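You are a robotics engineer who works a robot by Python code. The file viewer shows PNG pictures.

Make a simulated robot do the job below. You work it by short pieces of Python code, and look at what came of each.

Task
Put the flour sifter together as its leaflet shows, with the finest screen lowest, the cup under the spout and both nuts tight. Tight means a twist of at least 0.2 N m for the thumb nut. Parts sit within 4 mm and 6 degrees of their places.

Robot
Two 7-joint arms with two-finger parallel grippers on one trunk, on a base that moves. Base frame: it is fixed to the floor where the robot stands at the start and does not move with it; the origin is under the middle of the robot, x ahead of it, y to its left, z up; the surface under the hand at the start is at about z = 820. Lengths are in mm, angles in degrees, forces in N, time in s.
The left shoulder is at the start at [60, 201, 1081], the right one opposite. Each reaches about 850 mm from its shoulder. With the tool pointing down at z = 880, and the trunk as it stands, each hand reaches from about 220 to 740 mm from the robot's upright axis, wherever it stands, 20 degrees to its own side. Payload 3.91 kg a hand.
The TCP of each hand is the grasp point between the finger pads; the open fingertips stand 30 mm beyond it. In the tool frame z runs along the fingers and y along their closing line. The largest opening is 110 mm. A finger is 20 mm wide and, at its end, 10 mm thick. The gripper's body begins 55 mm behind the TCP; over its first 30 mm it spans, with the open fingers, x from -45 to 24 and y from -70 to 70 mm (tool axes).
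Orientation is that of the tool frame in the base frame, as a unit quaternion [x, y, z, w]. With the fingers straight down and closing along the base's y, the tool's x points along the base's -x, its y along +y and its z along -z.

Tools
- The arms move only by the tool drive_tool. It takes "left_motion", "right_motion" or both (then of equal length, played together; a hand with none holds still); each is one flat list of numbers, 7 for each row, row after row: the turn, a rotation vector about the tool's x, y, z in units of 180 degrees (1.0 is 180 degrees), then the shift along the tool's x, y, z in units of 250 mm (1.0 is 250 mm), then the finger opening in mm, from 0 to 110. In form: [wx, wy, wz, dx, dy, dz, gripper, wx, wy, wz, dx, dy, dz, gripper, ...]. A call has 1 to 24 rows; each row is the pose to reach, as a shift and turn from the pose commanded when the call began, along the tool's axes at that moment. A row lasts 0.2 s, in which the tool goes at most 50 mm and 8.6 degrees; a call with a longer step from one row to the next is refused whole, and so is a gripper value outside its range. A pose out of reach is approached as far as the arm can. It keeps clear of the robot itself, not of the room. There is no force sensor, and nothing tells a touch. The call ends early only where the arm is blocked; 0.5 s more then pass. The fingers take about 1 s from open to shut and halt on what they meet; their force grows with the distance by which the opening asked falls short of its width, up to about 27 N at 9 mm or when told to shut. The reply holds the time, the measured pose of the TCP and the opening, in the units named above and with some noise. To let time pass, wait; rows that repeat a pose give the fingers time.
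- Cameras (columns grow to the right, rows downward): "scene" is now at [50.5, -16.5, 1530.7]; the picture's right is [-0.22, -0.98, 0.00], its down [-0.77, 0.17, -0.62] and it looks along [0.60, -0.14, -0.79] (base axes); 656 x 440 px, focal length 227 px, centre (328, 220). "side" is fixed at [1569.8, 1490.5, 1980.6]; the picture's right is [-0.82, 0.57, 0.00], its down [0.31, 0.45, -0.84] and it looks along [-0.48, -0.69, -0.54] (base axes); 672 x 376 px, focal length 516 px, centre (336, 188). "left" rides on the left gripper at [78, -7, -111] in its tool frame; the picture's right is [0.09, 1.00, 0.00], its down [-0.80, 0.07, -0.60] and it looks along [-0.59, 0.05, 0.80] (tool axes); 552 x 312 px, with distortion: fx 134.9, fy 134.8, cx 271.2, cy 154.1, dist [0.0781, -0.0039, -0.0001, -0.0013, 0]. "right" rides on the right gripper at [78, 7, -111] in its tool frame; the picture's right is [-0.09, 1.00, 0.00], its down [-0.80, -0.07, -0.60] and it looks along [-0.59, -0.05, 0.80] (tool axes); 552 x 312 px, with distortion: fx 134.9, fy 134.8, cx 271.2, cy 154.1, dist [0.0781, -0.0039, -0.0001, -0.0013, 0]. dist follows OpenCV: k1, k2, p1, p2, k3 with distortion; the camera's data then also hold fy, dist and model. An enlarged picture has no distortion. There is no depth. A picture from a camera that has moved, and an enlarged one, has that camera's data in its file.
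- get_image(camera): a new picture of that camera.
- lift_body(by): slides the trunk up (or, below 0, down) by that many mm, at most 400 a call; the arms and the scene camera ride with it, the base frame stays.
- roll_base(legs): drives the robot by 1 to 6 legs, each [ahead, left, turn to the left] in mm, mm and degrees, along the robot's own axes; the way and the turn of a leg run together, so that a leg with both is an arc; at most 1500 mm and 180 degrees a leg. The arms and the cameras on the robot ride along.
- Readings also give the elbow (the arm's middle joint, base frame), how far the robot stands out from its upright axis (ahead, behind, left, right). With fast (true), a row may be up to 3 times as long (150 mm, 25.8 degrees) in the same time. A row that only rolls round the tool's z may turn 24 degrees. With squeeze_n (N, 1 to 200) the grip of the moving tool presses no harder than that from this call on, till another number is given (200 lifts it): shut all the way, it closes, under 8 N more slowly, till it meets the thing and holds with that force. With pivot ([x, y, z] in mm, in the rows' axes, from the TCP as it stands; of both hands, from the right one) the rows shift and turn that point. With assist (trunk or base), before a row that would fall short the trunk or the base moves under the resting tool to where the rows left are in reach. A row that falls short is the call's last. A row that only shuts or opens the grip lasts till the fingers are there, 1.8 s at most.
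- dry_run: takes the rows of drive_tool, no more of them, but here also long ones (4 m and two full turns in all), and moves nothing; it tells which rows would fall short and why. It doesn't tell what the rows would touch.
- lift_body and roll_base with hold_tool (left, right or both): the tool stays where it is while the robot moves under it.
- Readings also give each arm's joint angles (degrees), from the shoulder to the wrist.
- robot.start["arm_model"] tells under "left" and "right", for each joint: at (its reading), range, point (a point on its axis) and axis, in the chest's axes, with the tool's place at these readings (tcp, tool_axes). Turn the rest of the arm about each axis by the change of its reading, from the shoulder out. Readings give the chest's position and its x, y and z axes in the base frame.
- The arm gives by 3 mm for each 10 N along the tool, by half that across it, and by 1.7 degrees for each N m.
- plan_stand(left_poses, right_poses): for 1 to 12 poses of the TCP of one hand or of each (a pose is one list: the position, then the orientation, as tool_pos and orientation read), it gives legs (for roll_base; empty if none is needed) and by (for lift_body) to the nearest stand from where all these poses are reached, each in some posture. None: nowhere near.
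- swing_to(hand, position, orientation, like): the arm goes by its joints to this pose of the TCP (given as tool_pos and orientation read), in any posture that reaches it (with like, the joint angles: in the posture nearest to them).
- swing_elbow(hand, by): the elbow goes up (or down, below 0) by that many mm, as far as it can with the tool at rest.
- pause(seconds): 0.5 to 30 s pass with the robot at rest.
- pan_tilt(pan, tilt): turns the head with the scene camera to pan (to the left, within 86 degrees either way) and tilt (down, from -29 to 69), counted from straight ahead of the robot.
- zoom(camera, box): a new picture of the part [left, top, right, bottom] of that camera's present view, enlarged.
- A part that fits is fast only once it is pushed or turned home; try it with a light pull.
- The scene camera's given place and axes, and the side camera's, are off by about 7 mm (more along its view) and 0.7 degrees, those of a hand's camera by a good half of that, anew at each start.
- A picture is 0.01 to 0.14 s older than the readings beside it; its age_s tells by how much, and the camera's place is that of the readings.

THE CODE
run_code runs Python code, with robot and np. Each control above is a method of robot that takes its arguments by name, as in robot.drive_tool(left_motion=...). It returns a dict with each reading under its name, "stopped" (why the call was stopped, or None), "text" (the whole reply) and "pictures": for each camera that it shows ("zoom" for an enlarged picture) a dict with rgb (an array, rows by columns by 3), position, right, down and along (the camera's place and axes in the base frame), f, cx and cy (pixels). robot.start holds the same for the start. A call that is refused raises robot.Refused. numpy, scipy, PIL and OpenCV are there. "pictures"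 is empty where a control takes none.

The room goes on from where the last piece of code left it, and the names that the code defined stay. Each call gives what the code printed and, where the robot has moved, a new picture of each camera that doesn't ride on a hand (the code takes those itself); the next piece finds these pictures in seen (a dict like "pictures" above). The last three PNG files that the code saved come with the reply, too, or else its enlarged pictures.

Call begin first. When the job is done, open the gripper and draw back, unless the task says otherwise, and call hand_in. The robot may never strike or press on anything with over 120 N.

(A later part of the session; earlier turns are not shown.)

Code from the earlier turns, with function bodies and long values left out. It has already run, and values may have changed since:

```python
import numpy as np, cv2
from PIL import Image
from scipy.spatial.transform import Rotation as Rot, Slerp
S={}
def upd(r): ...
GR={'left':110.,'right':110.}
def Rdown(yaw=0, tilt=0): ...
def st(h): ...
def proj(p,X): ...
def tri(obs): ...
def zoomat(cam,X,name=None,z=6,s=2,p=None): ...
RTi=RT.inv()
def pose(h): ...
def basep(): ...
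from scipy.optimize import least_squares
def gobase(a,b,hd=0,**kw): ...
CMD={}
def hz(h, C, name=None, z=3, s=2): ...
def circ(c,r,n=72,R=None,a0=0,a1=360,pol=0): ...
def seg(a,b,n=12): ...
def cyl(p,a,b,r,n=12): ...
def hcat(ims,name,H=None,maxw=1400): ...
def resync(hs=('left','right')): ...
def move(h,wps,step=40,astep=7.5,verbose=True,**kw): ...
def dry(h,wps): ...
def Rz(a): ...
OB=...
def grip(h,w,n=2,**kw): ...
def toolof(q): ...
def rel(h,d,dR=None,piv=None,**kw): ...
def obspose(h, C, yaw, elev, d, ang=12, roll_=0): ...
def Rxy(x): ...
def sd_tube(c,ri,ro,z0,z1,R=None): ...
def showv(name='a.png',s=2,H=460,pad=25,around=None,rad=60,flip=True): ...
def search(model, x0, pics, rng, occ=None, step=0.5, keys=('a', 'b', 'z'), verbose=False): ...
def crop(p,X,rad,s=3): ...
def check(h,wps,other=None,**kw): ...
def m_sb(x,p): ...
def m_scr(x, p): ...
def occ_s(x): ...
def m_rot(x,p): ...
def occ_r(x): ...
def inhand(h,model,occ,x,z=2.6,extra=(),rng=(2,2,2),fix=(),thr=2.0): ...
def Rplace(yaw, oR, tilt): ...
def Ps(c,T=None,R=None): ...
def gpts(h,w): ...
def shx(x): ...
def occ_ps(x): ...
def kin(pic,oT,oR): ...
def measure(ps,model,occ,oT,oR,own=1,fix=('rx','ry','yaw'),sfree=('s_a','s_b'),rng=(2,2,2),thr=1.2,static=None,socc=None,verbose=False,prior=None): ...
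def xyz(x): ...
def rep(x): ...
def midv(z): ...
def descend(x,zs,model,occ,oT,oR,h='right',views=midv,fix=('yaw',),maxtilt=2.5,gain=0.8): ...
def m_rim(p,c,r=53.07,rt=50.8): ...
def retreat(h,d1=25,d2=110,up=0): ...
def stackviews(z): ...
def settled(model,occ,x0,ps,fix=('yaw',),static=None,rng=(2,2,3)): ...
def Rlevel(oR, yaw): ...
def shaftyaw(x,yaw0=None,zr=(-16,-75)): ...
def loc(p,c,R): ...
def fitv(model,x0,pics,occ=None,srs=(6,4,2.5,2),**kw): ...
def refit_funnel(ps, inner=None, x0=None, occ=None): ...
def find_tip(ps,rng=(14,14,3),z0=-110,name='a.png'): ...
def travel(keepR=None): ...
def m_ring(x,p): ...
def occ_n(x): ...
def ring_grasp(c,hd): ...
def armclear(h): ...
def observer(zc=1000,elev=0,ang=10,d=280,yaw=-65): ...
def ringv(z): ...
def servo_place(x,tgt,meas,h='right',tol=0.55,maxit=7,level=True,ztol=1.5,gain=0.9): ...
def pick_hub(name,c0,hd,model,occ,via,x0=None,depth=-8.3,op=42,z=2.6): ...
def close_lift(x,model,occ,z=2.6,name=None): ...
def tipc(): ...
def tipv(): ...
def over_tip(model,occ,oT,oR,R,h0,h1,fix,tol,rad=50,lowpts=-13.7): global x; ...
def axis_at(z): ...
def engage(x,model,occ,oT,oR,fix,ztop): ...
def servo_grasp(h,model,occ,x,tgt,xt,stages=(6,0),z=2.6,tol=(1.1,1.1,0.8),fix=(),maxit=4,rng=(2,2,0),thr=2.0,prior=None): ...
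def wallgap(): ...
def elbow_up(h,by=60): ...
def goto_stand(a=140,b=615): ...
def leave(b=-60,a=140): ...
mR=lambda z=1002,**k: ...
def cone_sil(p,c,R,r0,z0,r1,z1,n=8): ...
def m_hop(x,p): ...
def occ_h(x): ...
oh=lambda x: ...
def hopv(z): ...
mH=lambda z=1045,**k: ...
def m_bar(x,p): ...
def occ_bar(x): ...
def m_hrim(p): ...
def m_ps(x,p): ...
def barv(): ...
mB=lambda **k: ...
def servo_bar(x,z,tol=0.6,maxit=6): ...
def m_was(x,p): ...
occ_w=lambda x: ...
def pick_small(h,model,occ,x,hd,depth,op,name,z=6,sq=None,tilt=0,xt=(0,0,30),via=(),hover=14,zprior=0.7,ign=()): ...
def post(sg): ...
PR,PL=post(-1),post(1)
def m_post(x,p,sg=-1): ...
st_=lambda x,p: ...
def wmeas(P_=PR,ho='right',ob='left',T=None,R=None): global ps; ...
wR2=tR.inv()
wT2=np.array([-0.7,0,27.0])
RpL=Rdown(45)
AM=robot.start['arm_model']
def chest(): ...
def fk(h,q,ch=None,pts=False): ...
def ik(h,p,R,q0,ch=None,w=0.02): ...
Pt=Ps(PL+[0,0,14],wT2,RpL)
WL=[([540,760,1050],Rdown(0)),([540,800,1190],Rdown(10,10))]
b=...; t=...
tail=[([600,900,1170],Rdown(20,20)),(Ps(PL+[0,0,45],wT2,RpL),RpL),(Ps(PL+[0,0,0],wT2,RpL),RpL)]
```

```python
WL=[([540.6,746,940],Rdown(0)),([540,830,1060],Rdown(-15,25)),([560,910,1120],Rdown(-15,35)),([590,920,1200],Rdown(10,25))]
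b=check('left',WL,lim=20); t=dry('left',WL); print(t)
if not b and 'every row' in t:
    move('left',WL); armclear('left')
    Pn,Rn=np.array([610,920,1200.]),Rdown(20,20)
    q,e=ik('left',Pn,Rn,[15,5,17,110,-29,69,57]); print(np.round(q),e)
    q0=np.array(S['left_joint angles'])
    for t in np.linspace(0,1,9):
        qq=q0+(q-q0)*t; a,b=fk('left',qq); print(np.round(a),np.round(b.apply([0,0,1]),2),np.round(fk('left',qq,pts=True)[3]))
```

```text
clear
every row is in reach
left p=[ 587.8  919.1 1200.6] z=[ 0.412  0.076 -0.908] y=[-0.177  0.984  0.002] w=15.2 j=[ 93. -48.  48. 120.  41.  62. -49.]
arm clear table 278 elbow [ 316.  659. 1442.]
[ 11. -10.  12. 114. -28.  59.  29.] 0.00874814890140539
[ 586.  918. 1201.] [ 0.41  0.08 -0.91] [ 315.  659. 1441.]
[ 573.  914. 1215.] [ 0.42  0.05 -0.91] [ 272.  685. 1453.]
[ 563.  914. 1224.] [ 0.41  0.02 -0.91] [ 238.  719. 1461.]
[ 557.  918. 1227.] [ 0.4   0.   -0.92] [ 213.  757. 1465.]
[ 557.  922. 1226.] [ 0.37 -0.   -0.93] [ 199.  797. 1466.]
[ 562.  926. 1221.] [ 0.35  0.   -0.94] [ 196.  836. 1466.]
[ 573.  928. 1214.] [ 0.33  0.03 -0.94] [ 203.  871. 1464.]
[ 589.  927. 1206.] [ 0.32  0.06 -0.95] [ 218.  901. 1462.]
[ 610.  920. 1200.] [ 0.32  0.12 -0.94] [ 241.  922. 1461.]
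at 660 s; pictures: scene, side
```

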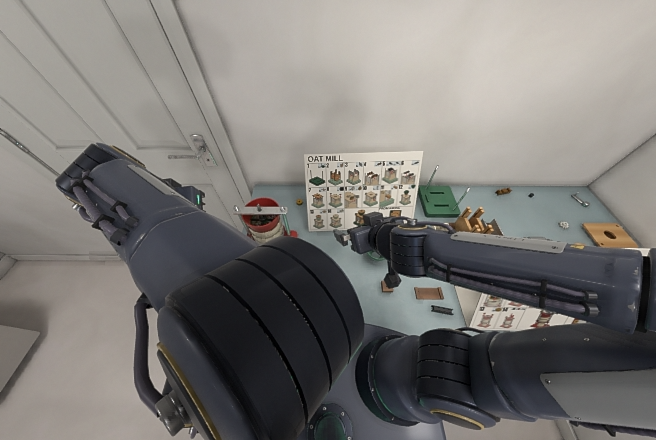

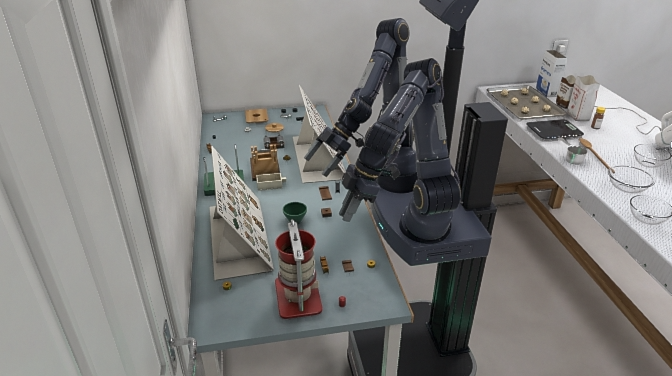

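```python
def swing(h,P,R,like):
    RT_=RTi.inv()
    r=upd(robot.swing_to(hand=h,position=[float(v) for v in RT_.apply(P)],orientation=[float(v) for v in (RT_*R).as_quat()],like=[float(v) for v in like]))
    if r['stopped']: print('STOPPED',r['stopped']); resync([h])
    else: CMD[h]=(np.array(P,float),R)
    print(st(h),'elbow',np.round(RTi.apply(S[h+'_elbow'])),'dev',np.round(pose(h)[0]-CMD[h][0],1)); return r
Pn,Rn=np.array([660,930,1195.]),Rdown(35,8)
q,e=ik('left',Pn,Rn,[25,10,25,100,-40,69,57]); print(np.round(q),e)
q0=np.array(S['left_joint angles'])
for t in np.linspace(0,1,7):
    qq=q0+(q-q0)*t; a,b=fk('left',qq); print(np.round(a),np.round(b.apply([0,0,1]),2),np.round(fk('left',qq,pts=True)[3]))
swing('left',Pn,Rn,q)
WL=[(Ps(PL+[0,0,45],wT2,RpL),RpL),(Ps(PL+[0,0,14],wT2,RpL),RpL)]
print(check('left',WL,lim=10),dry('left',WL))
```

```text
[ 25.   6.  27.  97. -29.  74.  43.] 0.004376964051809316
[ 586.  918. 1201.] [ 0.41  0.08 -0.91] [ 315.  659. 1441.]
[ 578.  914. 1220.] [ 0.39 -0.01 -0.92] [ 270.  709. 1463.]
[ 575.  918. 1230.] [ 0.34 -0.06 -0.94] [ 244.  768. 1474.]
[ 580.  927. 1231.] [ 0.28 -0.09 -0.96] [ 238.  828. 1477.]
[ 597.  935. 1223.] [ 0.21 -0.07 -0.97] [ 252.  883. 1473.]
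[ 624.  937. 1210.] [ 0.15 -0.02 -0.99] [ 285.  925. 1465.]
[ 660.  930. 1195.] [ 0.11  0.08 -0.99] [ 332.  949. 1455.]
left p=[ 659.3  930.6 1194.5] z=[ 0.111  0.079 -0.991] y=[-0.573  0.819  0.001] w=15.2 j=[ 25.   6.  27.  97. -29.  73.  43.] elbow [ 333.  949. 1457.] dev [-0.7  0.6 -0.5]
clear
{} every row is in reach
at 664 s; pictures: scene, side
```

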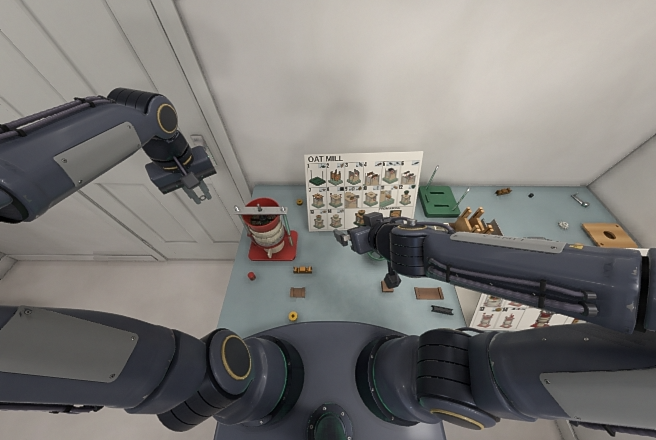

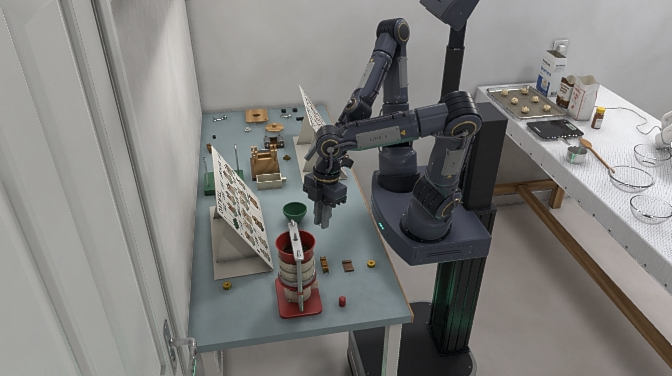

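```python
move('left',WL); armclear('left')
Po,Ro=obspose('right',PL+[0,0,4],47,0,275,ang=4); print(Po)
WR=[(Po+[-20,-110,20],Rdown(38,68)),(Po,Ro)]
b=check('right',WR,lim=20); t=dry('right',WR); print(t)
if not b and 'every row' in t:
    move('right',WR); armclear('right'); upd(robot.pause(seconds=0.5))
    ps=[hz('right',PL+[0,0,4],z=5),hz('left',PL+[0,0,8],z=4)]
    x=measure(ps,m_was,occ_w,wT2,wR2,fix=('yaw',),rng=(3,3,3),verbose=True,static=st_)
    print(xyz(x)-PL, x['kin']-xyz(x))
    showv('a.png',s=3,around=PL+[0,0,4],rad=26)
```

```text
left p=[ 721.1  900.3 1104.7] z=[ 0.002  0.001 -1.   ] y=[-0.705  0.71  -0.   ] w=15.2 j=[ 20.  25.  24.  91. -32.  70.  59.]
arm clear postL 191 elbow [ 435.  973. 1415.]
[ 618.08608559  779.46384908 1137.96194072]
clear
right hand would fall short: row 2 (row 2: joint 5 at its end (1 is at the shoulder); short by 30.0 mm and 5.0 degrees; another posture of the arm reaches the last pose; with assist the robot looks for a place from which the rows are in reach)
at 665 s; pictures: scene, side
```

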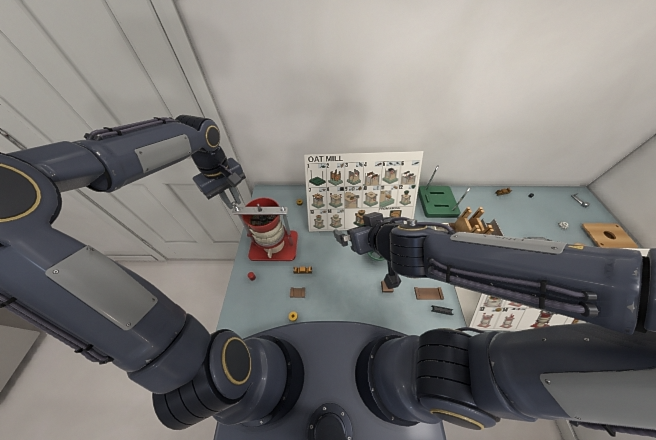

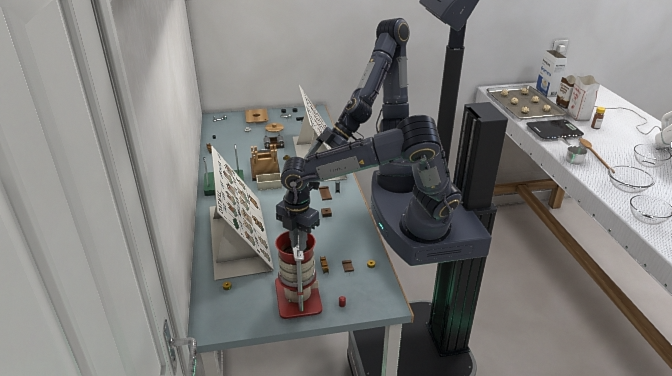

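```python
for yaw,el,ang in[(55,0,4),(62,0,6),(65,3,8),(55,8,10),(47,10,12),(60,0,14)]:
    Po,Ro=obspose('right',PL+[0,0,4],yaw,el,275,ang=ang)
    WR=[(Po+[-20,-90,20],Rdown(yaw-5,60)),(Po,Ro)]
    print(yaw,el,ang,np.round(Po),check('right',WR,lim=20,pr=False),dry('right',WR)[:110])
```

```text
55 0 4 [ 636.  766. 1138.] {} every row is in reach
62 0 6 [ 654.  759. 1134.] {} every row is in reach
65 3 8 [ 664.  761. 1138.] {} every row is in reach
55 8 10 [ 645.  780. 1146.] {} every row is in reach
47 10 12 [ 632.  794. 1146.] {} every row is in reach
60 0 14 [ 653.  768. 1117.] {} every row is in reach
at 665 s; pictures: scene, side
```

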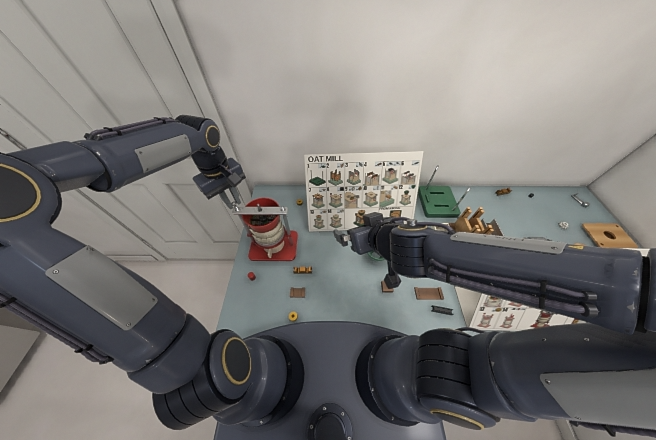

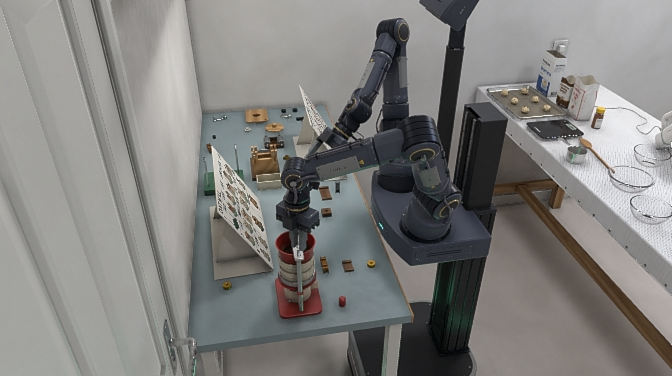

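```python
Po,Ro=obspose('right',PL+[0,0,4],55,0,275,ang=4)
WR=[(Po+[-20,-90,20],Rdown(50,60)),(Po,Ro)]
move('right',WR); armclear('right'); upd(robot.pause(seconds=0.5))
ps=[hz('right',PL+[0,0,4],z=5),hz('left',PL+[0,0,8],z=4)]
x=measure(ps,m_was,occ_w,wT2,wR2,fix=('yaw',),rng=(3,3,3),verbose=True,static=st_)
print(xyz(x)-PL, x['kin']-xyz(x))
showv('a.png',s=3,around=PL+[0,0,4],rad=26)
```

```text
right p=[ 636.8  765.5 1139.5] z=[ 0.573  0.817 -0.067] y=[-0.819  0.574 -0.003] w=110.1 j=[  23.  118.   94.  129. -164.   62.   41.]
arm clear ghop 57 elbow [577. 363. 959.]
{'a': 719.24, 'b': 899.94, 'z': 1078.66, 'rx': -0.87, 'ry': -0.03, 'yaw': np.float64(44.38), 's_a': 720.39, 's_b': 830.25} | inl ['46/192', '64/260'] med [0.17 0.26]
[-2.05134223 -0.45434145 14.76385645] [-0.07211922  0.70745763 -0.7590304 ]
at 670 s; pictures: scene, side, a.png
```

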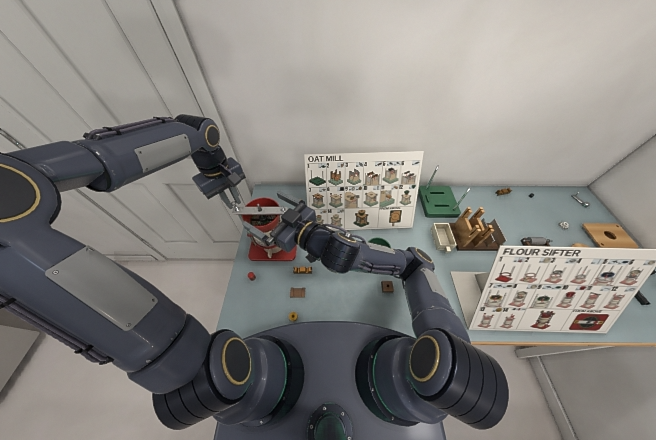

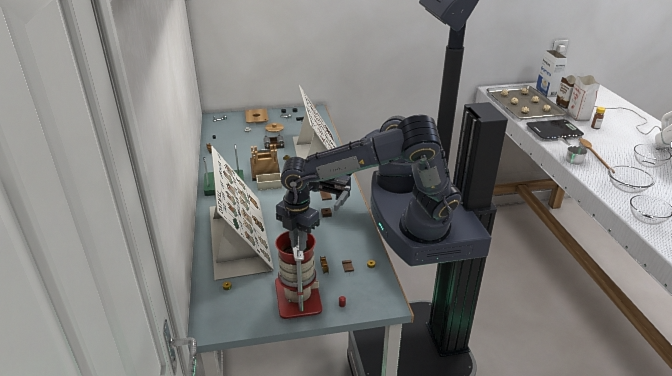

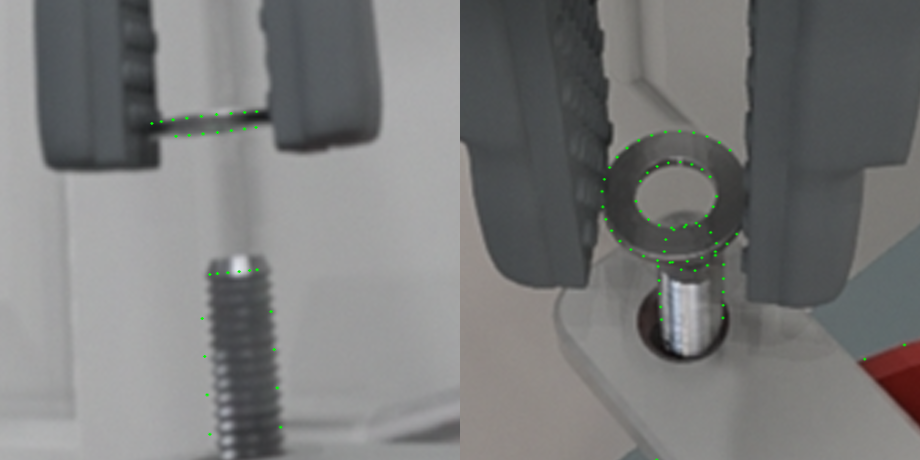

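```python
def m_post1(P_,ln=15):
    def m(x,p):
        c=np.array([x.get('p_a',P_[0]),x.get('p_b',P_[1]),x.get('p_z',P_[2])]); f,el=loc(p,c,Rot.identity()); I=Rot.identity()
        if el>15: return cyl(p,c-[0,0,2],c-[0,0,ln],3.84,10)+[circ(c,3.04,10,a0=f-80,a1=f+80),circ(c-[0,0,1.3],3.85,10,a0=f+100,a1=f+260),circ(c,3.04,8,a0=f+110,a1=f+250)]
        return cyl(p,c-[0,0,2],c-[0,0,ln],3.7,16)+[seg(c+Rz(f).apply([0,-2.7,0]),c+Rz(f).apply([0,2.7,0]),12)]+cone_sil(p,c,I,3.1,-0.15,3.75,-1.2,3)
    return m
def shiftpic(p,d):
    q=dict(p); q['position']=np.array(p['position'])-d; return q
def locpost(p,P_,occ=None,rng=2.5,m=None):
    m=m or m_post1(P_); x0=dict(p_a=P_[0],p_b=P_[1],p_z=P_[2])
    v=P_-p['position']; v/=np.linalg.norm(v)
    x=search(m,x0,[p],(rng,rng,rng),occ,step=0.36,keys=('p_a','p_b','p_z'))
    d=np.array([x['p_a'],x['p_b'],x['p_z']])-P_; d-=v*(d@v); x=dict(zip(x0,P_+d))
    x=fitv(m,x,[p],occ,srs=(2.5,1.5),thr=1.0,verbose=False,prior={k:(x[k],0.7) for k in x})
    d=np.array([x['p_a'],x['p_b'],x['p_z']])-P_; d-=v*(d@v)
    return shiftpic(p,d),d
def relmeas(ps,P_,model,occ,oT,oR,own=1,fix=('yaw',),rng=(2,2,2),m=None,verbose=False,thr=1.2):
    m=m or m_post1(P_); x0=kin(ps[own],oT,oR); pl=[]
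    for p in ps:
        q,d=locpost(p,P_,lambda x:occ(x0),m=m); pl.append(q)
        if verbose: print('shift',np.round(d,2))
    x0=kin(pl[own],oT,oR); x1=search(model,x0,pl,rng,occ,step=0.4)
    pr={k:(x0[k],3.0) for k in x0 if k not in fix}
    x=fitv(lambda x,p:m(x,p)+model(x,p),x1,pl,occ,fix=fix,srs=(3,2,1.5),thr=thr,verbose=verbose,prior=pr)
    x['kin']=xyz(x0); return x
occ_w2=lambda x:[sd_tube(xyz(x),4.6,7.6,-1.2,-0.2)]
x=relmeas(ps,PL,m_was,occ_w2,wT2,wR2,verbose=True); print(xyz(x)-PL, x['kin']-xyz(x))
showv('a.png',s=3,around=PL+[0,0,4],rad=22)
```

```text
shift [ 1.46 -1.02 -1.14]
shift [-1.37 -2.   -1.34]
{'a': 721.05, 'b': 902.91, 'z': 1079.24, 'rx': -0.64, 'ry': -0.98, 'yaw': np.float64(44.35)} | inl ['36/82', '61/98'] med [0.64 0.51]
[-0.23726823  2.51014762 15.34565238] [-0.48773389  0.09731498  0.44042337]
at 670 s; pictures: a.png
```

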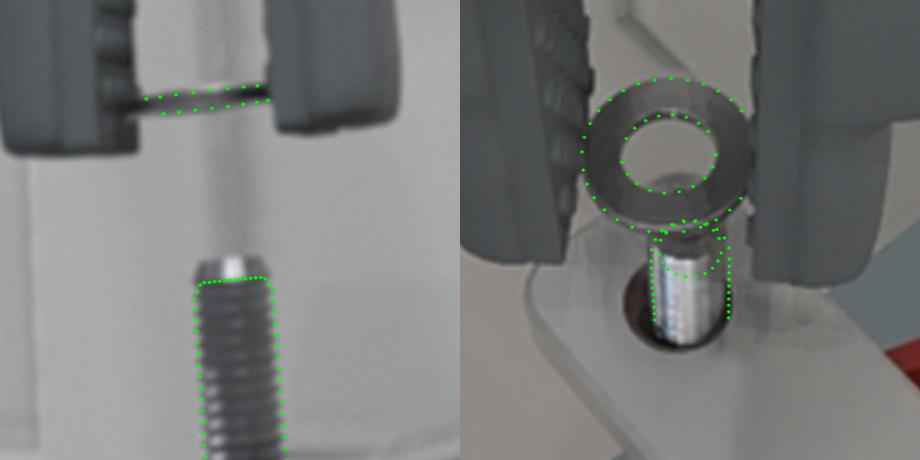

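```python
MC={}
def mcrop(ps,X,rad,name='a.png',H=640):
    ims=[]; MC.clear(); MC['H']=H
    for i,p in enumerate(ps):
        uv=proj(p,X)[0]; r=rad*p['f']/((np.array(X)-p['position'])@p['along']); k=2*r/H; sg=-1 if p['down'][2]>0.2 else 1
        M=np.array([[sg*k,0,uv[0]-sg*k*H/2],[0,sg*k,uv[1]-sg*k*H/2]]); MC[i]=(p,M)
        im=cv2.warpAffine(np.asarray(p['rgb']).astype(np.uint8),M,(H,H),flags=cv2.INTER_CUBIC|cv2.WARP_INVERSE_MAP); ims.append(im)
    Image.fromarray(np.concatenate(ims,1)).save(name)
def mp(u,v):
    i=int(u//MC['H']); p,M=MC[i]; q=M@[u-i*MC['H'],v,1]; return (p,q[0],q[1])
def mtri(*uv): return tri([mp(*t) for t in uv])
rel('left',[2.3,0.2,-8],verbose=False)
ps=[hz('right',PL+[0,0,2],z=6),hz('left',PL+[0,0,3],z=6)]
mcrop(ps,PL+[0,0,1],16)
```

```text
at 670 s; pictures: scene, side, a.png
```

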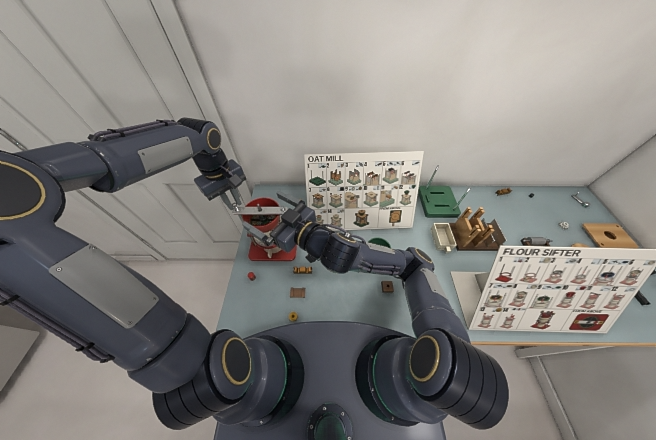

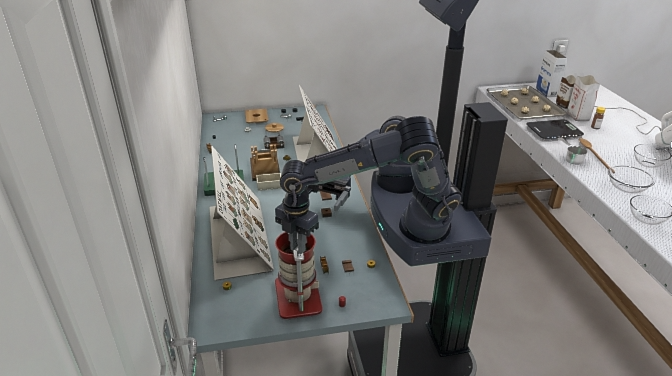

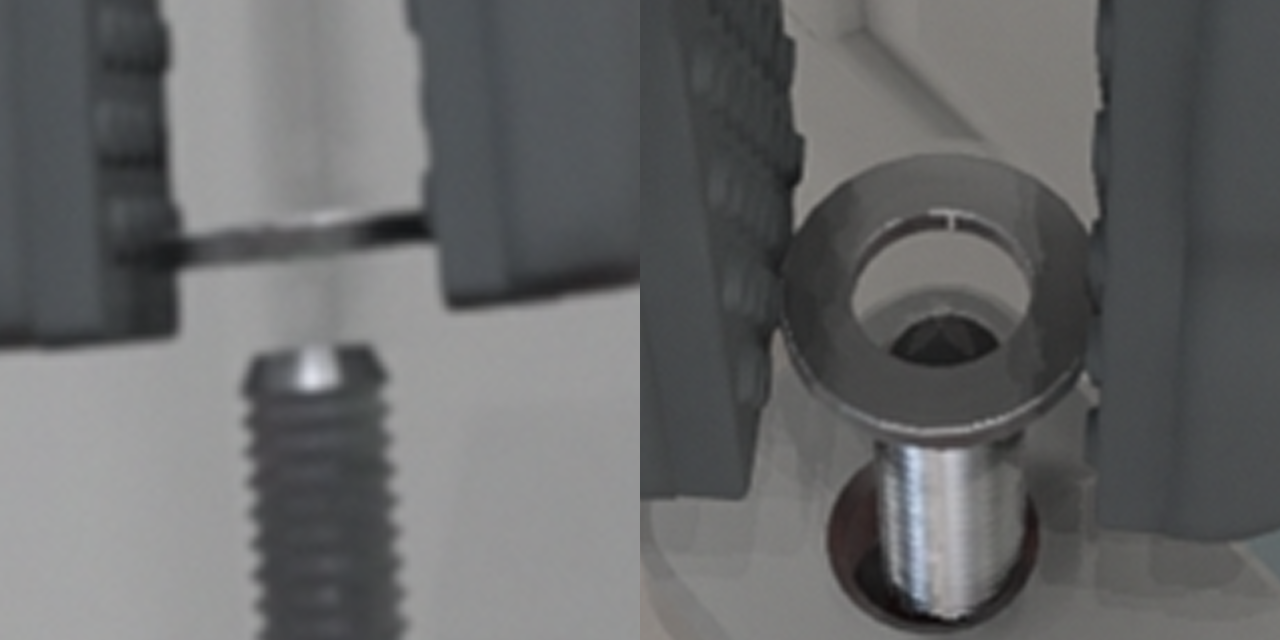

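```python
A,ra=mtri((312,348),(947,366)); B,rb=mtri((281,224),(940,291)); print(A,ra,B,rb,B-A)
print('lat right view',(B-A)@np.array(ps[0]['right']),'lat left',(B-A)@np.array(ps[1]['right']))
tp,tR=toolof(ps[1]); print(tR.inv().apply(B-tp))
```

```text
[ 719.64875242  899.20800388 1063.76128406] [0.16, 0.16] [ 719.79293039  900.50185354 1069.10466   ] [0.3, 0.3] [0.14417797 1.29384966 5.34337594]
lat right view 1.0417013200695067 lat left 0.704052212587212
[-0.35332244 -0.17634163 26.8133371 ]
at 670 s; pictures: none, as the robot has not moved
```

```python
rel('left',[-0.1,-1.2,-2.3],verbose=False)
ps=[hz('right',PL+[0,0,2],z=6),hz('left',PL+[0,0,3],z=6)]
mcrop(ps,PL+[0,0,1],16)
```

```text
at 671 s; pictures: scene, side, a.png
```

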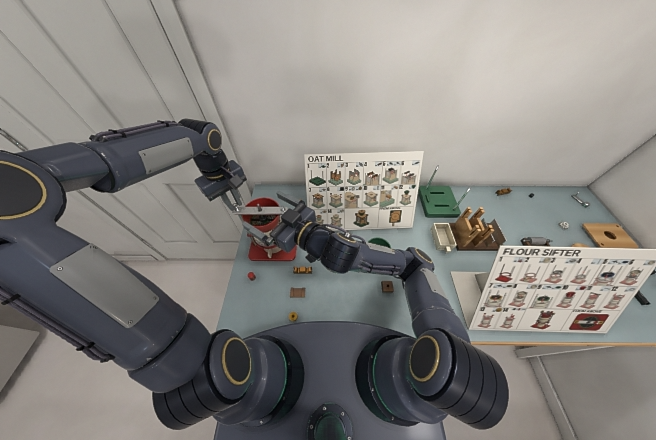

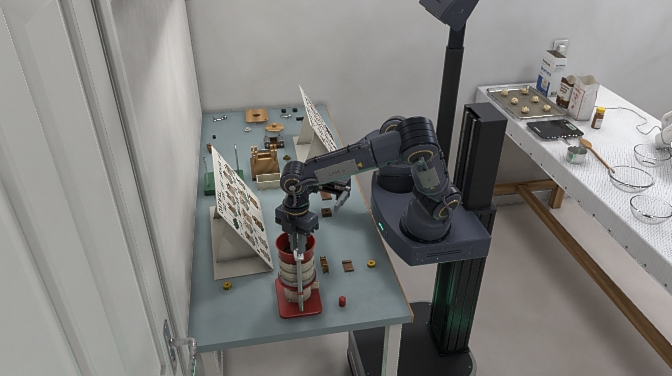

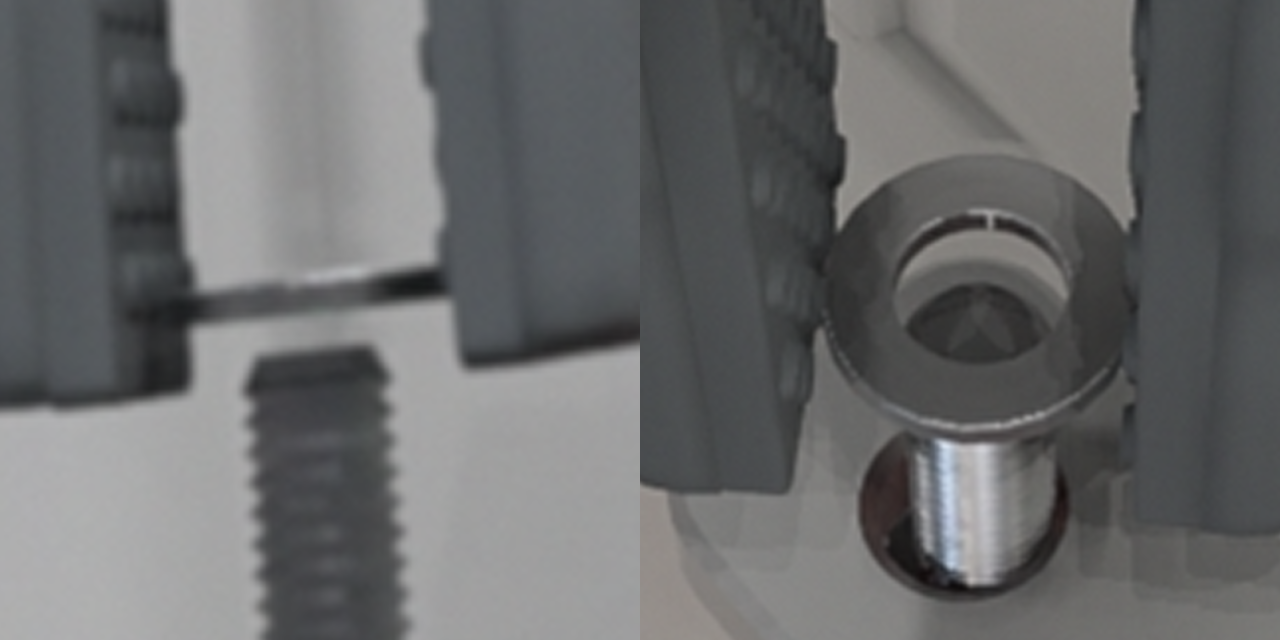

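```python
rel('left',[0.0,-0.4,-7],verbose=False)
ps=[hz('right',PL+[0,0,-3],z=6),hz('left',PL+[0,0,-3],z=6)]
mcrop(ps,PL+[0,0,-4],20,H=520)
```

```text
at 672 s; pictures: scene, side, a.png
```

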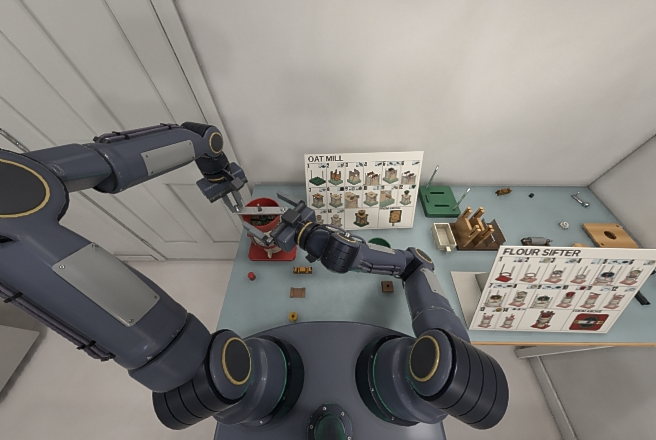

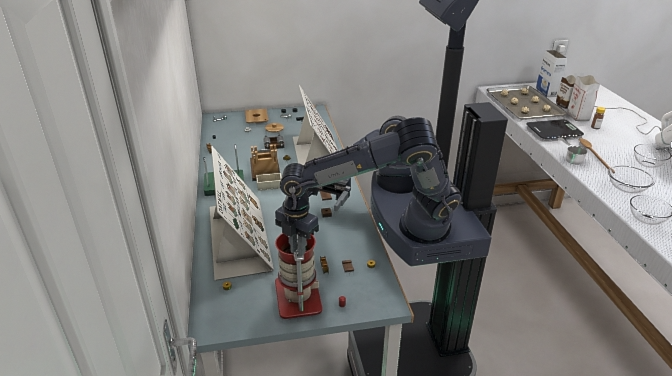

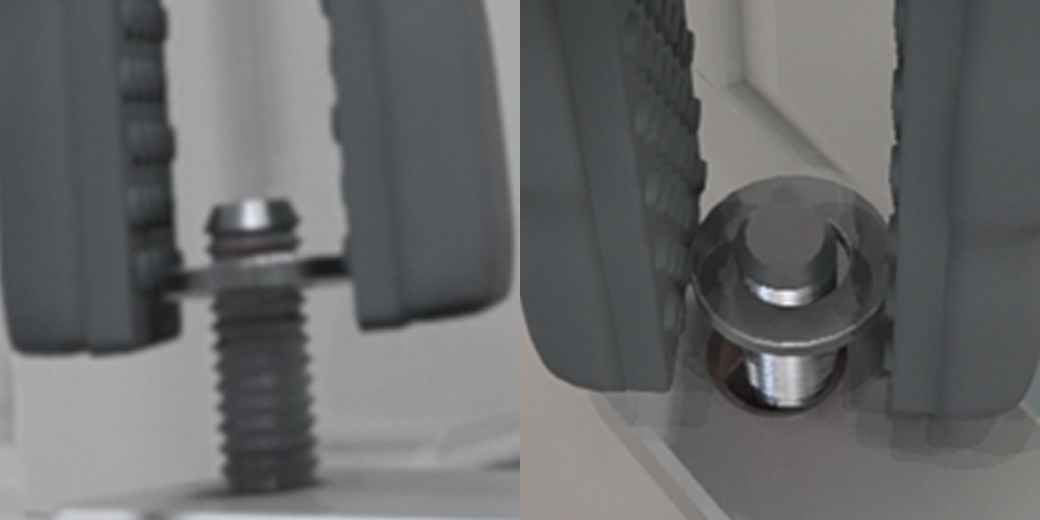

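```python
rel('left',[0,0,-9],verbose=True)
p1=hz('right',PL+[0,0,-8],z=6)
grip('left',28,4,squeeze_n=200)
p2=hz('right',PL+[0,0,-8],z=6)
rel('left',[0,0,30],verbose=True)
p3=hz('left',PL+[0,0,-15],z=5)
hcat([crop(p1,PL-[0,0,8],26),crop(p2,PL-[0,0,8],26),crop(p3,PL-[0,0,14],26)],'a.png',460)
```

```text
left p=[ 723.2  898.4 1077.9] z=[-0.002 -0.001 -1.   ] y=[-0.703  0.711  0.   ] w=15.2 j=[ 20.  27.  23.  93. -33.  66.  60.]
left width 28.3 dev [ 1.   0.1 -0.4]
left p=[ 723.   899.7 1108. ] z=[-0.001 -0.003 -1.   ] y=[-0.703  0.711 -0.002] w=28.3 j=[ 19.  25.  23.  90. -32.  71.  59.]
at 675 s; pictures: scene, side, a.png
```

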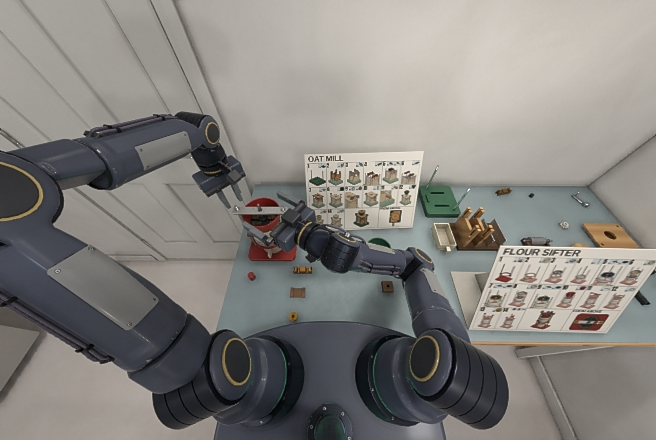

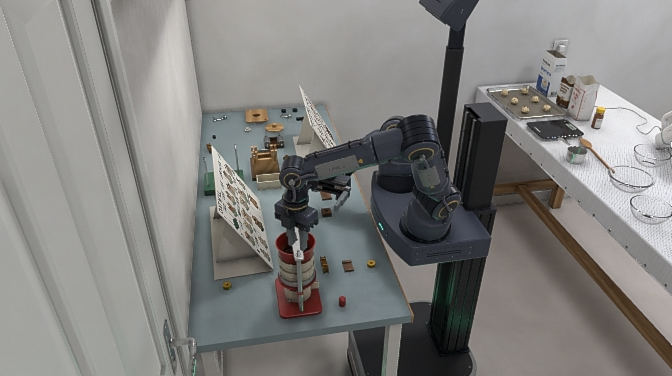

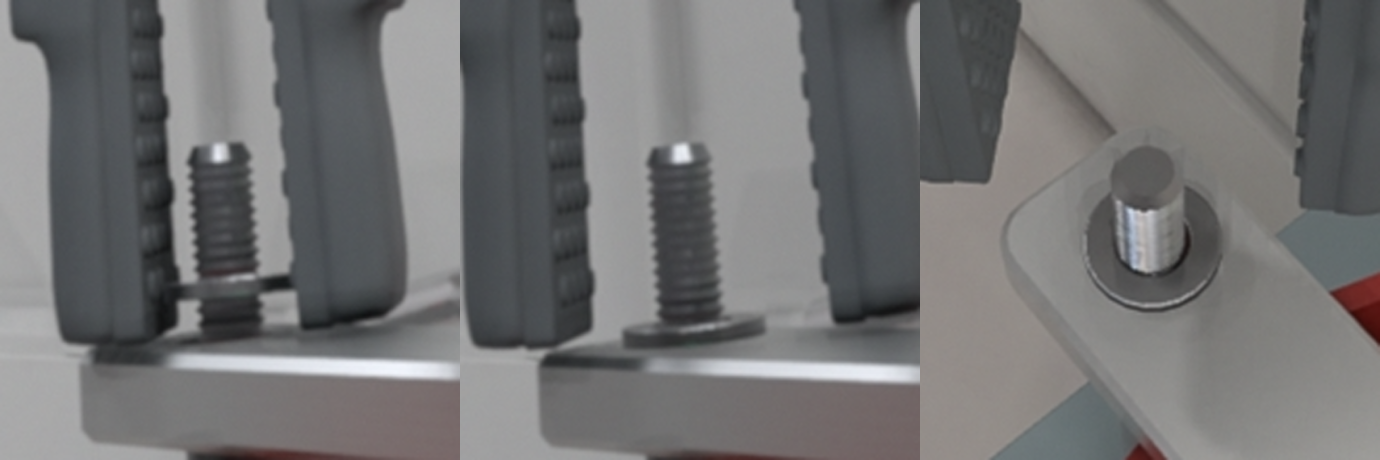

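```python
for k in('wash',): OB.pop(k,None)
rel('left',[0,0,40])
def armpts(h,q,ch=None):
    P=fk(h,q,ch,pts=True); return np.concatenate([np.linspace(P[1],P[3],20),np.linspace(P[3],P[5],20),np.linspace(P[5],P[6],5)])
def swingprev(h,q,n=13,ign=('platform',)):
    q0=np.array(S[h+'_joint angles']); worst=(1e9,None); wt=(1e9,None); o='left' if h=='right' else 'right'
    O=armpts(o,S[o+'_joint angles']); O=np.concatenate([O,[pose(o)[0]]]); G=np.concatenate(list(gpts(h,GR[h]).values())); wo=1e9
    for t in np.linspace(0,1,n):
        qq=q0+(np.array(q)-q0)*t; P=armpts(h,qq); a,b=fk(h,qq); Gp=b.apply(G)+a
        wo=min(wo,np.linalg.norm(np.concatenate([P,[a]])[:,None]-O[None],axis=2).min())
        for k,f in OB.items():
            if k in ign: continue
            d=f(P).min()-55
            if d<worst[0]: worst=(round(d),k,round(t,2))
            d=f(Gp).min()
            if d<wt[0]: wt=(round(d),k,round(t,2))
    print('arm',worst,'hand',wt,'other arm axis dist',round(wo)); return worst[0],wt[0]
Pn,Rn=np.array([600,600,1150.]),Rdown(20,35)
for q0 in([-40,30,-20,110,-20,50,40],[-53,59,-23,100,4,45,82]):
    q,e=ik('right',Pn,Rn,q0); print(np.round(q),round(e,2),np.round(fk('right',q,pts=True)[3])); swingprev('right',q)
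q0=np.array(S['right_joint angles']); print(q0)
for t in np.linspace(0,1,7):
    qq=q0+(q-q0)*t; a,b=fk('right',qq); print(np.round(a),np.round(b.apply([0,0,1]),2),np.round(fk('right',qq,pts=True)[3]))
```

```text
left p=[ 722.1  901.6 1149.3] z=[-0.001 -0.003 -1.   ] y=[-0.703  0.711 -0.002] w=28.3 j=[ 18.  22.  24.  86. -30.  77.  57.]
[-57.   8. -12. 127. -48.  35.  57.] 0.02 [ 329.  342. 1473.]
arm (54, 'ghop', np.float64(0.0)) hand (54, 'nut1', np.float64(0.5)) other arm axis dist 160
[-64.   8. -20. 127. -47.  34.  56.] 0.01 [ 324.  346. 1474.]
arm (54, 'ghop', np.float64(0.0)) hand (43, 'nut1', np.float64(0.5)) other arm axis dist 160
[  22.8  118.1   93.7  128.7 -163.8   62.3   40.9]
[ 637.  766. 1140.] [ 0.57  0.82 -0.07] [577. 365. 956.]
[ 502.  830. 1043.] [ 0.18  0.87 -0.45] [ 632.  393. 1074.]
[463. 784. 946.] [ 0.1   0.58 -0.81] [ 635.  436. 1204.]
[507. 707. 923.] [ 0.25  0.23 -0.94] [ 585.  467. 1324.]
[566. 649. 975.] [ 0.42  0.02 -0.91] [ 498.  467. 1417.]
[ 597.  616. 1063.] [ 0.51  0.   -0.86] [ 401.  424. 1468.]
[ 600.  600. 1150.] [ 0.54  0.2  -0.82] [ 324.  346. 1474.]
at 676 s; pictures: scene, side
```

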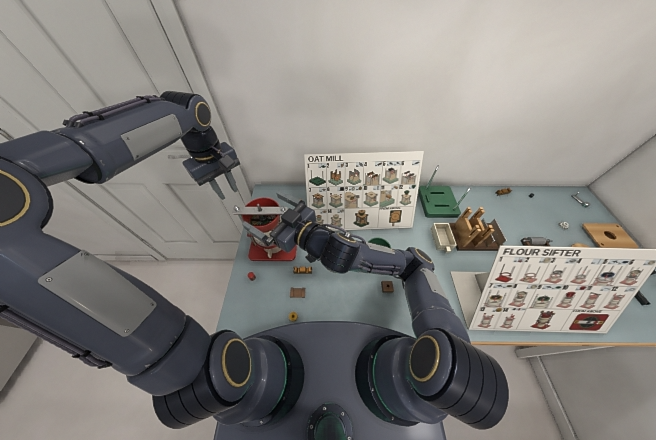

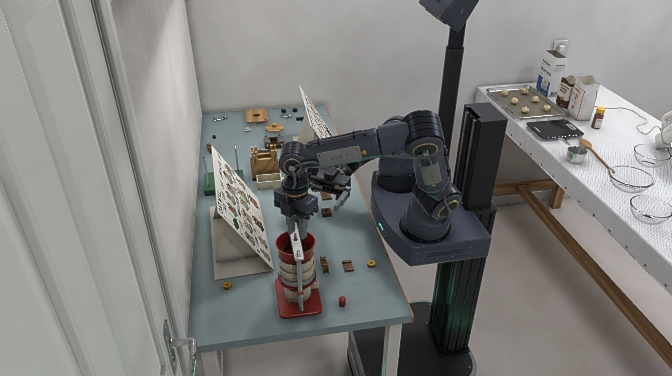

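```python
for P_,R_ in[([630,745,1160],Rdown(52,76)),([620,715,1165],Rdown(48,64)),([610,670,1160],Rdown(38,48))]:
    W=[(P_,R_)]; b=check('right',W,lim=20,pr=False); t=dry('right',W)
    if b or 'every' not in t: print(b,t); break
    move('right',W); armclear('right'); elbow_up('right',130)
    if armclear('right')<35: break
print(st('right'))
```

```text
right p=[ 627.4  743.9 1161.7] z=[ 0.598  0.764 -0.241] y=[-0.788  0.616 -0.002] w=110.1 j=[  18.  102.   98.  131. -149.   76.   51.]
arm clear leafS 112 elbow [ 615.  344. 1046.]
elbow [ 620.  296. 1163.] None wallgap 816 [-2.1 -1.   1.4]
arm clear leafS 88 elbow [ 620.  296. 1163.]
right p=[ 617.8  715.3 1166.5] z=[ 0.603  0.668 -0.436] y=[-0.742  0.67  -0.001] w=110.1 j=[  18.   71.   91.  131. -127.   70.   71.]
arm clear leafS 113 elbow [ 606.  290. 1215.]
elbow [ 539.  284. 1343.] None wallgap 802 [-0.8 -0.1  2.5]
arm clear leafS 207 elbow [ 539.  284. 1343.]
right p=[ 610.6  669.3 1161.8] z=[ 0.589  0.456 -0.667] y=[-0.611  0.791  0.001] w=110.1 j=[ 15.  35.  77. 128. -94.  51.  77.]
arm clear leafS 242 elbow [ 489.  276. 1388.]
elbow [ 348.  359. 1476.] None wallgap 868 [0.1 0.4 0.7]
arm clear table 280 elbow [ 348.  359. 1476.]
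right p=[ 610.1  670.4 1160.7] z=[ 0.589  0.459 -0.665] y=[-0.613  0.79   0.001] w=110.1 j=[-50.  13.  -4. 128. -75.  17.  72.]
at 683 s; pictures: scene, side
```

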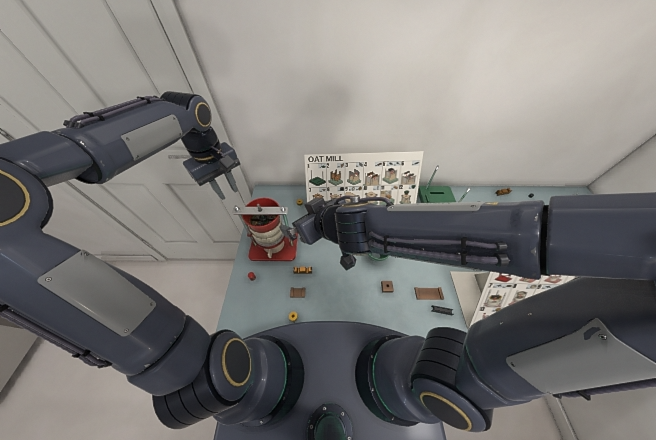

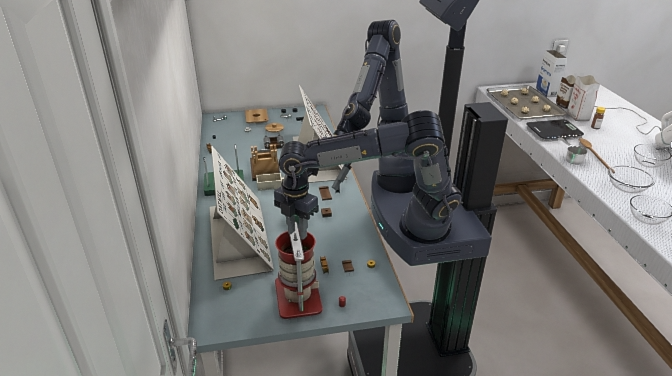

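```python
WL=[([690,960,1175],Rdown(20,10),110),([680,1000,1175],Rdown(-15,35),110)]
b=check('left',WL,lim=20); t=dry('left',WL); print(t)
if not b and 'every' in t: move('left',WL); armclear('left')
gobase(160,618); print(basep(),st('left'),st('right'))
ps=[zoomat('scene',[462,732,828],z=6),zoomat('side',[462,732,828],z=6)]
mcrop(ps,np.array([462,732,828.]),30,H=500)
z1=zoomat('scene',[440,-20,880],'b.png',z=3.2,s=2)
```

```text
clear
every row is in reach
left p=[ 679.7 1001.6 1175.9] z=[ 0.556 -0.15  -0.817] y=[ 0.257  0.966 -0.002] w=109.9 j=[ 44.  -1.  18. 106.  11.  41. -53.]
arm clear table 280 elbow [ 297.  932. 1464.]
base [1.583e+02 6.173e+02 1.000e-01] None [480.0, 287.0, 470.0, 337.0]
[1.58329961e+02 6.17302028e+02 1.00000000e-01] left p=[ 594.7 1001.1 1176.1] z=[ 0.557 -0.146 -0.818] y=[ 0.251  0.968 -0.002] w=109.9 j=[ 44.  -1.  18. 106.  11.  42. -53.] right p=[ 527.4  671.3 1161.2] z=[ 0.586  0.461 -0.667] y=[-0.617  0.787  0.002] w=110.1 j=[-50.  13.  -4. 128. -75.  17.  72.]
at 687 s; pictures: scene, side, a.png, b.png
```

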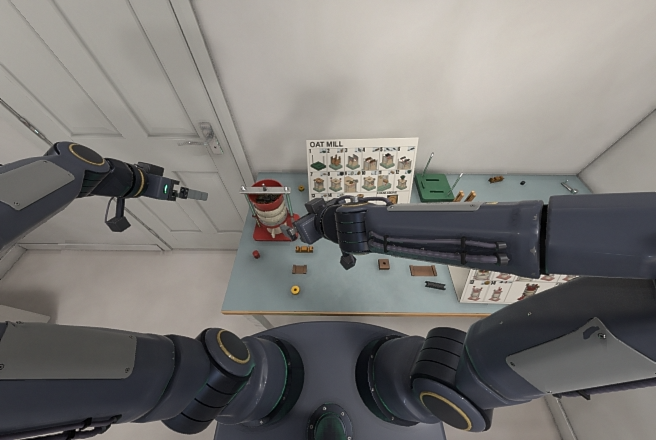

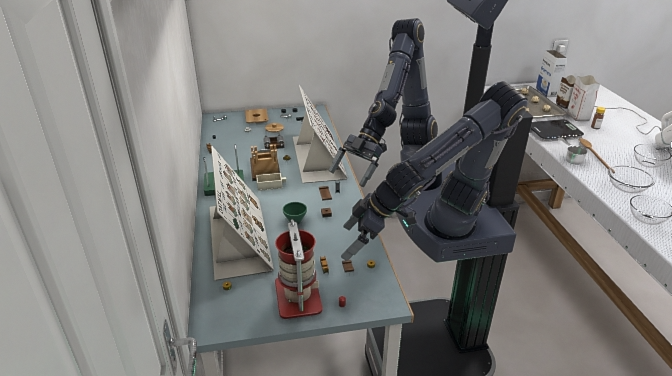

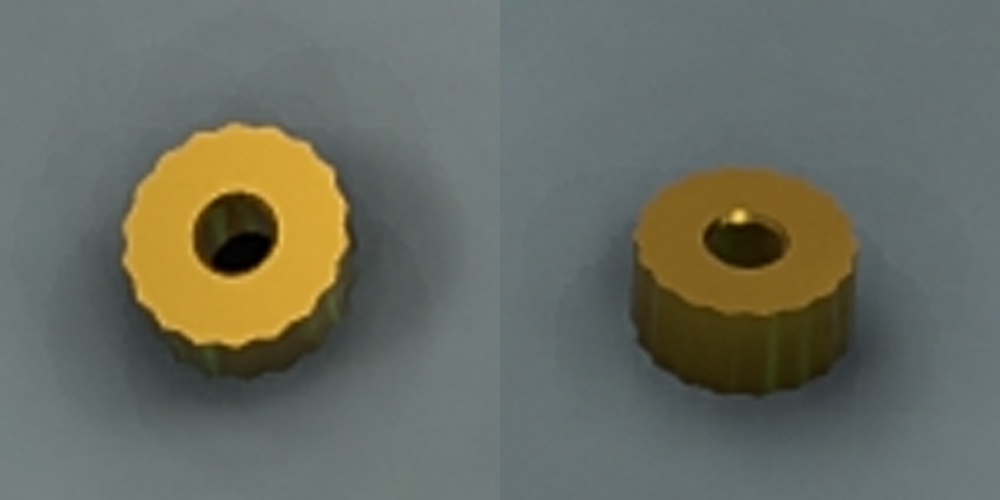

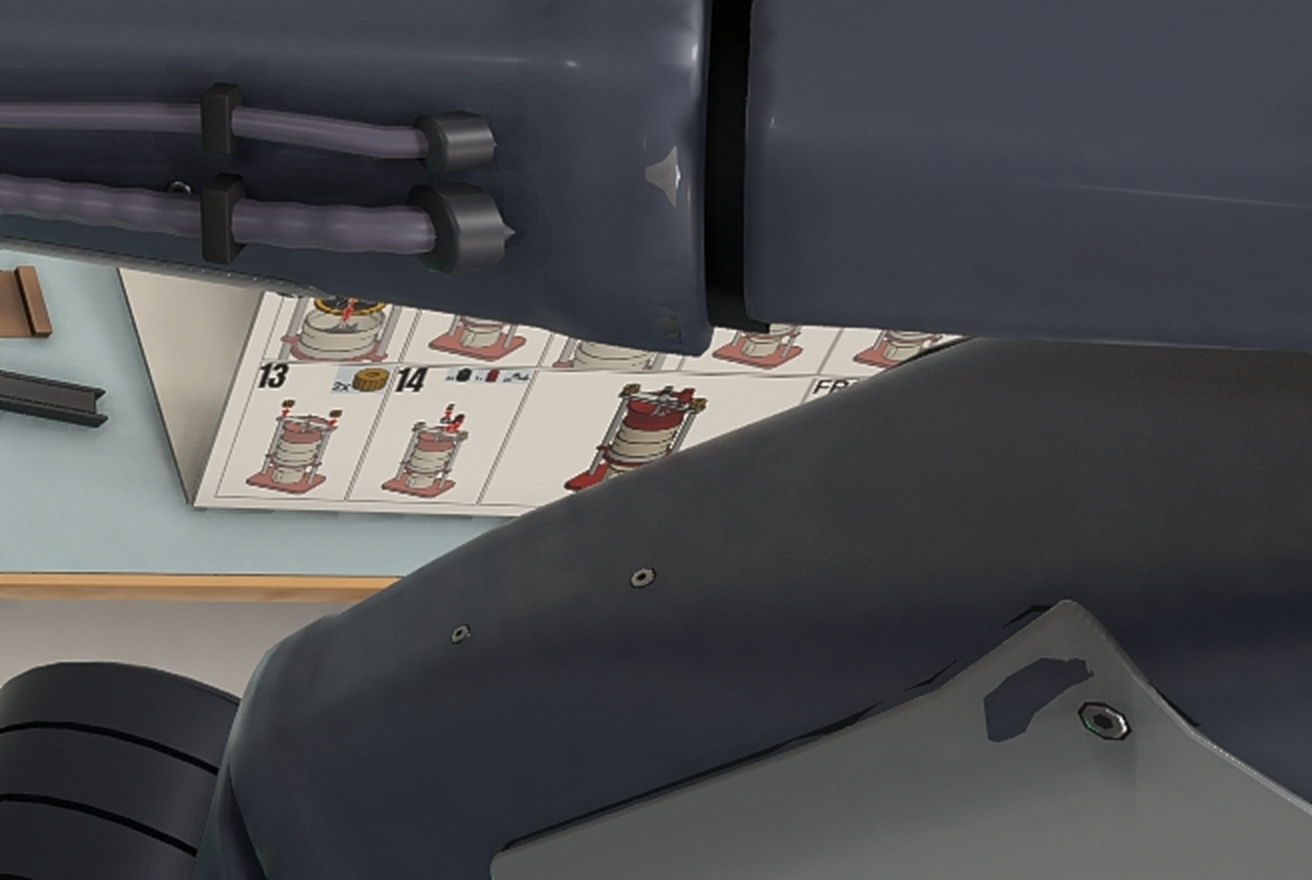

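```python
NG=dict(ro=13.3,ri=5.0,t=12.5)
def m_nut(x,p):
    g=dict(NG); g.update(x); R=Rxy(x); c=xyz(x); f,el=loc(p,c,R); D=lambda z:c+R.apply([0,0,z])
    if el>10: return [circ(c,g['ro'],48,R),circ(D(-g['t']),g['ro'],20,R,a0=f-75,a1=f+75),circ(c,g['ri'],20,R)]+cyl(p,D(-1.5),D(-g['t']+1.5),g['ro']+.2,4)
    return [circ(c,g['ro'],20,R,a0=f-80,a1=f+80),circ(D(-g['t']),g['ro'],20,R,a0=f-80,a1=f+80)]+cyl(p,D(-1.5),D(-g['t']+1.5),g['ro']+.2,6)
occ_n=lambda x:[sd_tube(xyz(x),5.5,12.3,-NG['t']+.5,-.5,Rxy(x))]
A,r_=mtri((236,234),(746,241)); print(A,r_)
xn=fitv(m_nut,dict(a=A[0],b=A[1],z=A[2],**NG),ps,None,srs=(4,3,2))
showv('a.png',s=4,around=xyz(xn),rad=24)
```

```text
[462.97830321 733.44131064 830.8354672 ] [0.0, 0.0]
{'a': 463.03, 'b': 733.51, 'z': 830.91, 'ro': 13.13, 'ri': 4.91, 't': 12.69} | inl ['87/96', '89/96'] med [0.24 0.2 ]
at 687 s; pictures: a.png
```

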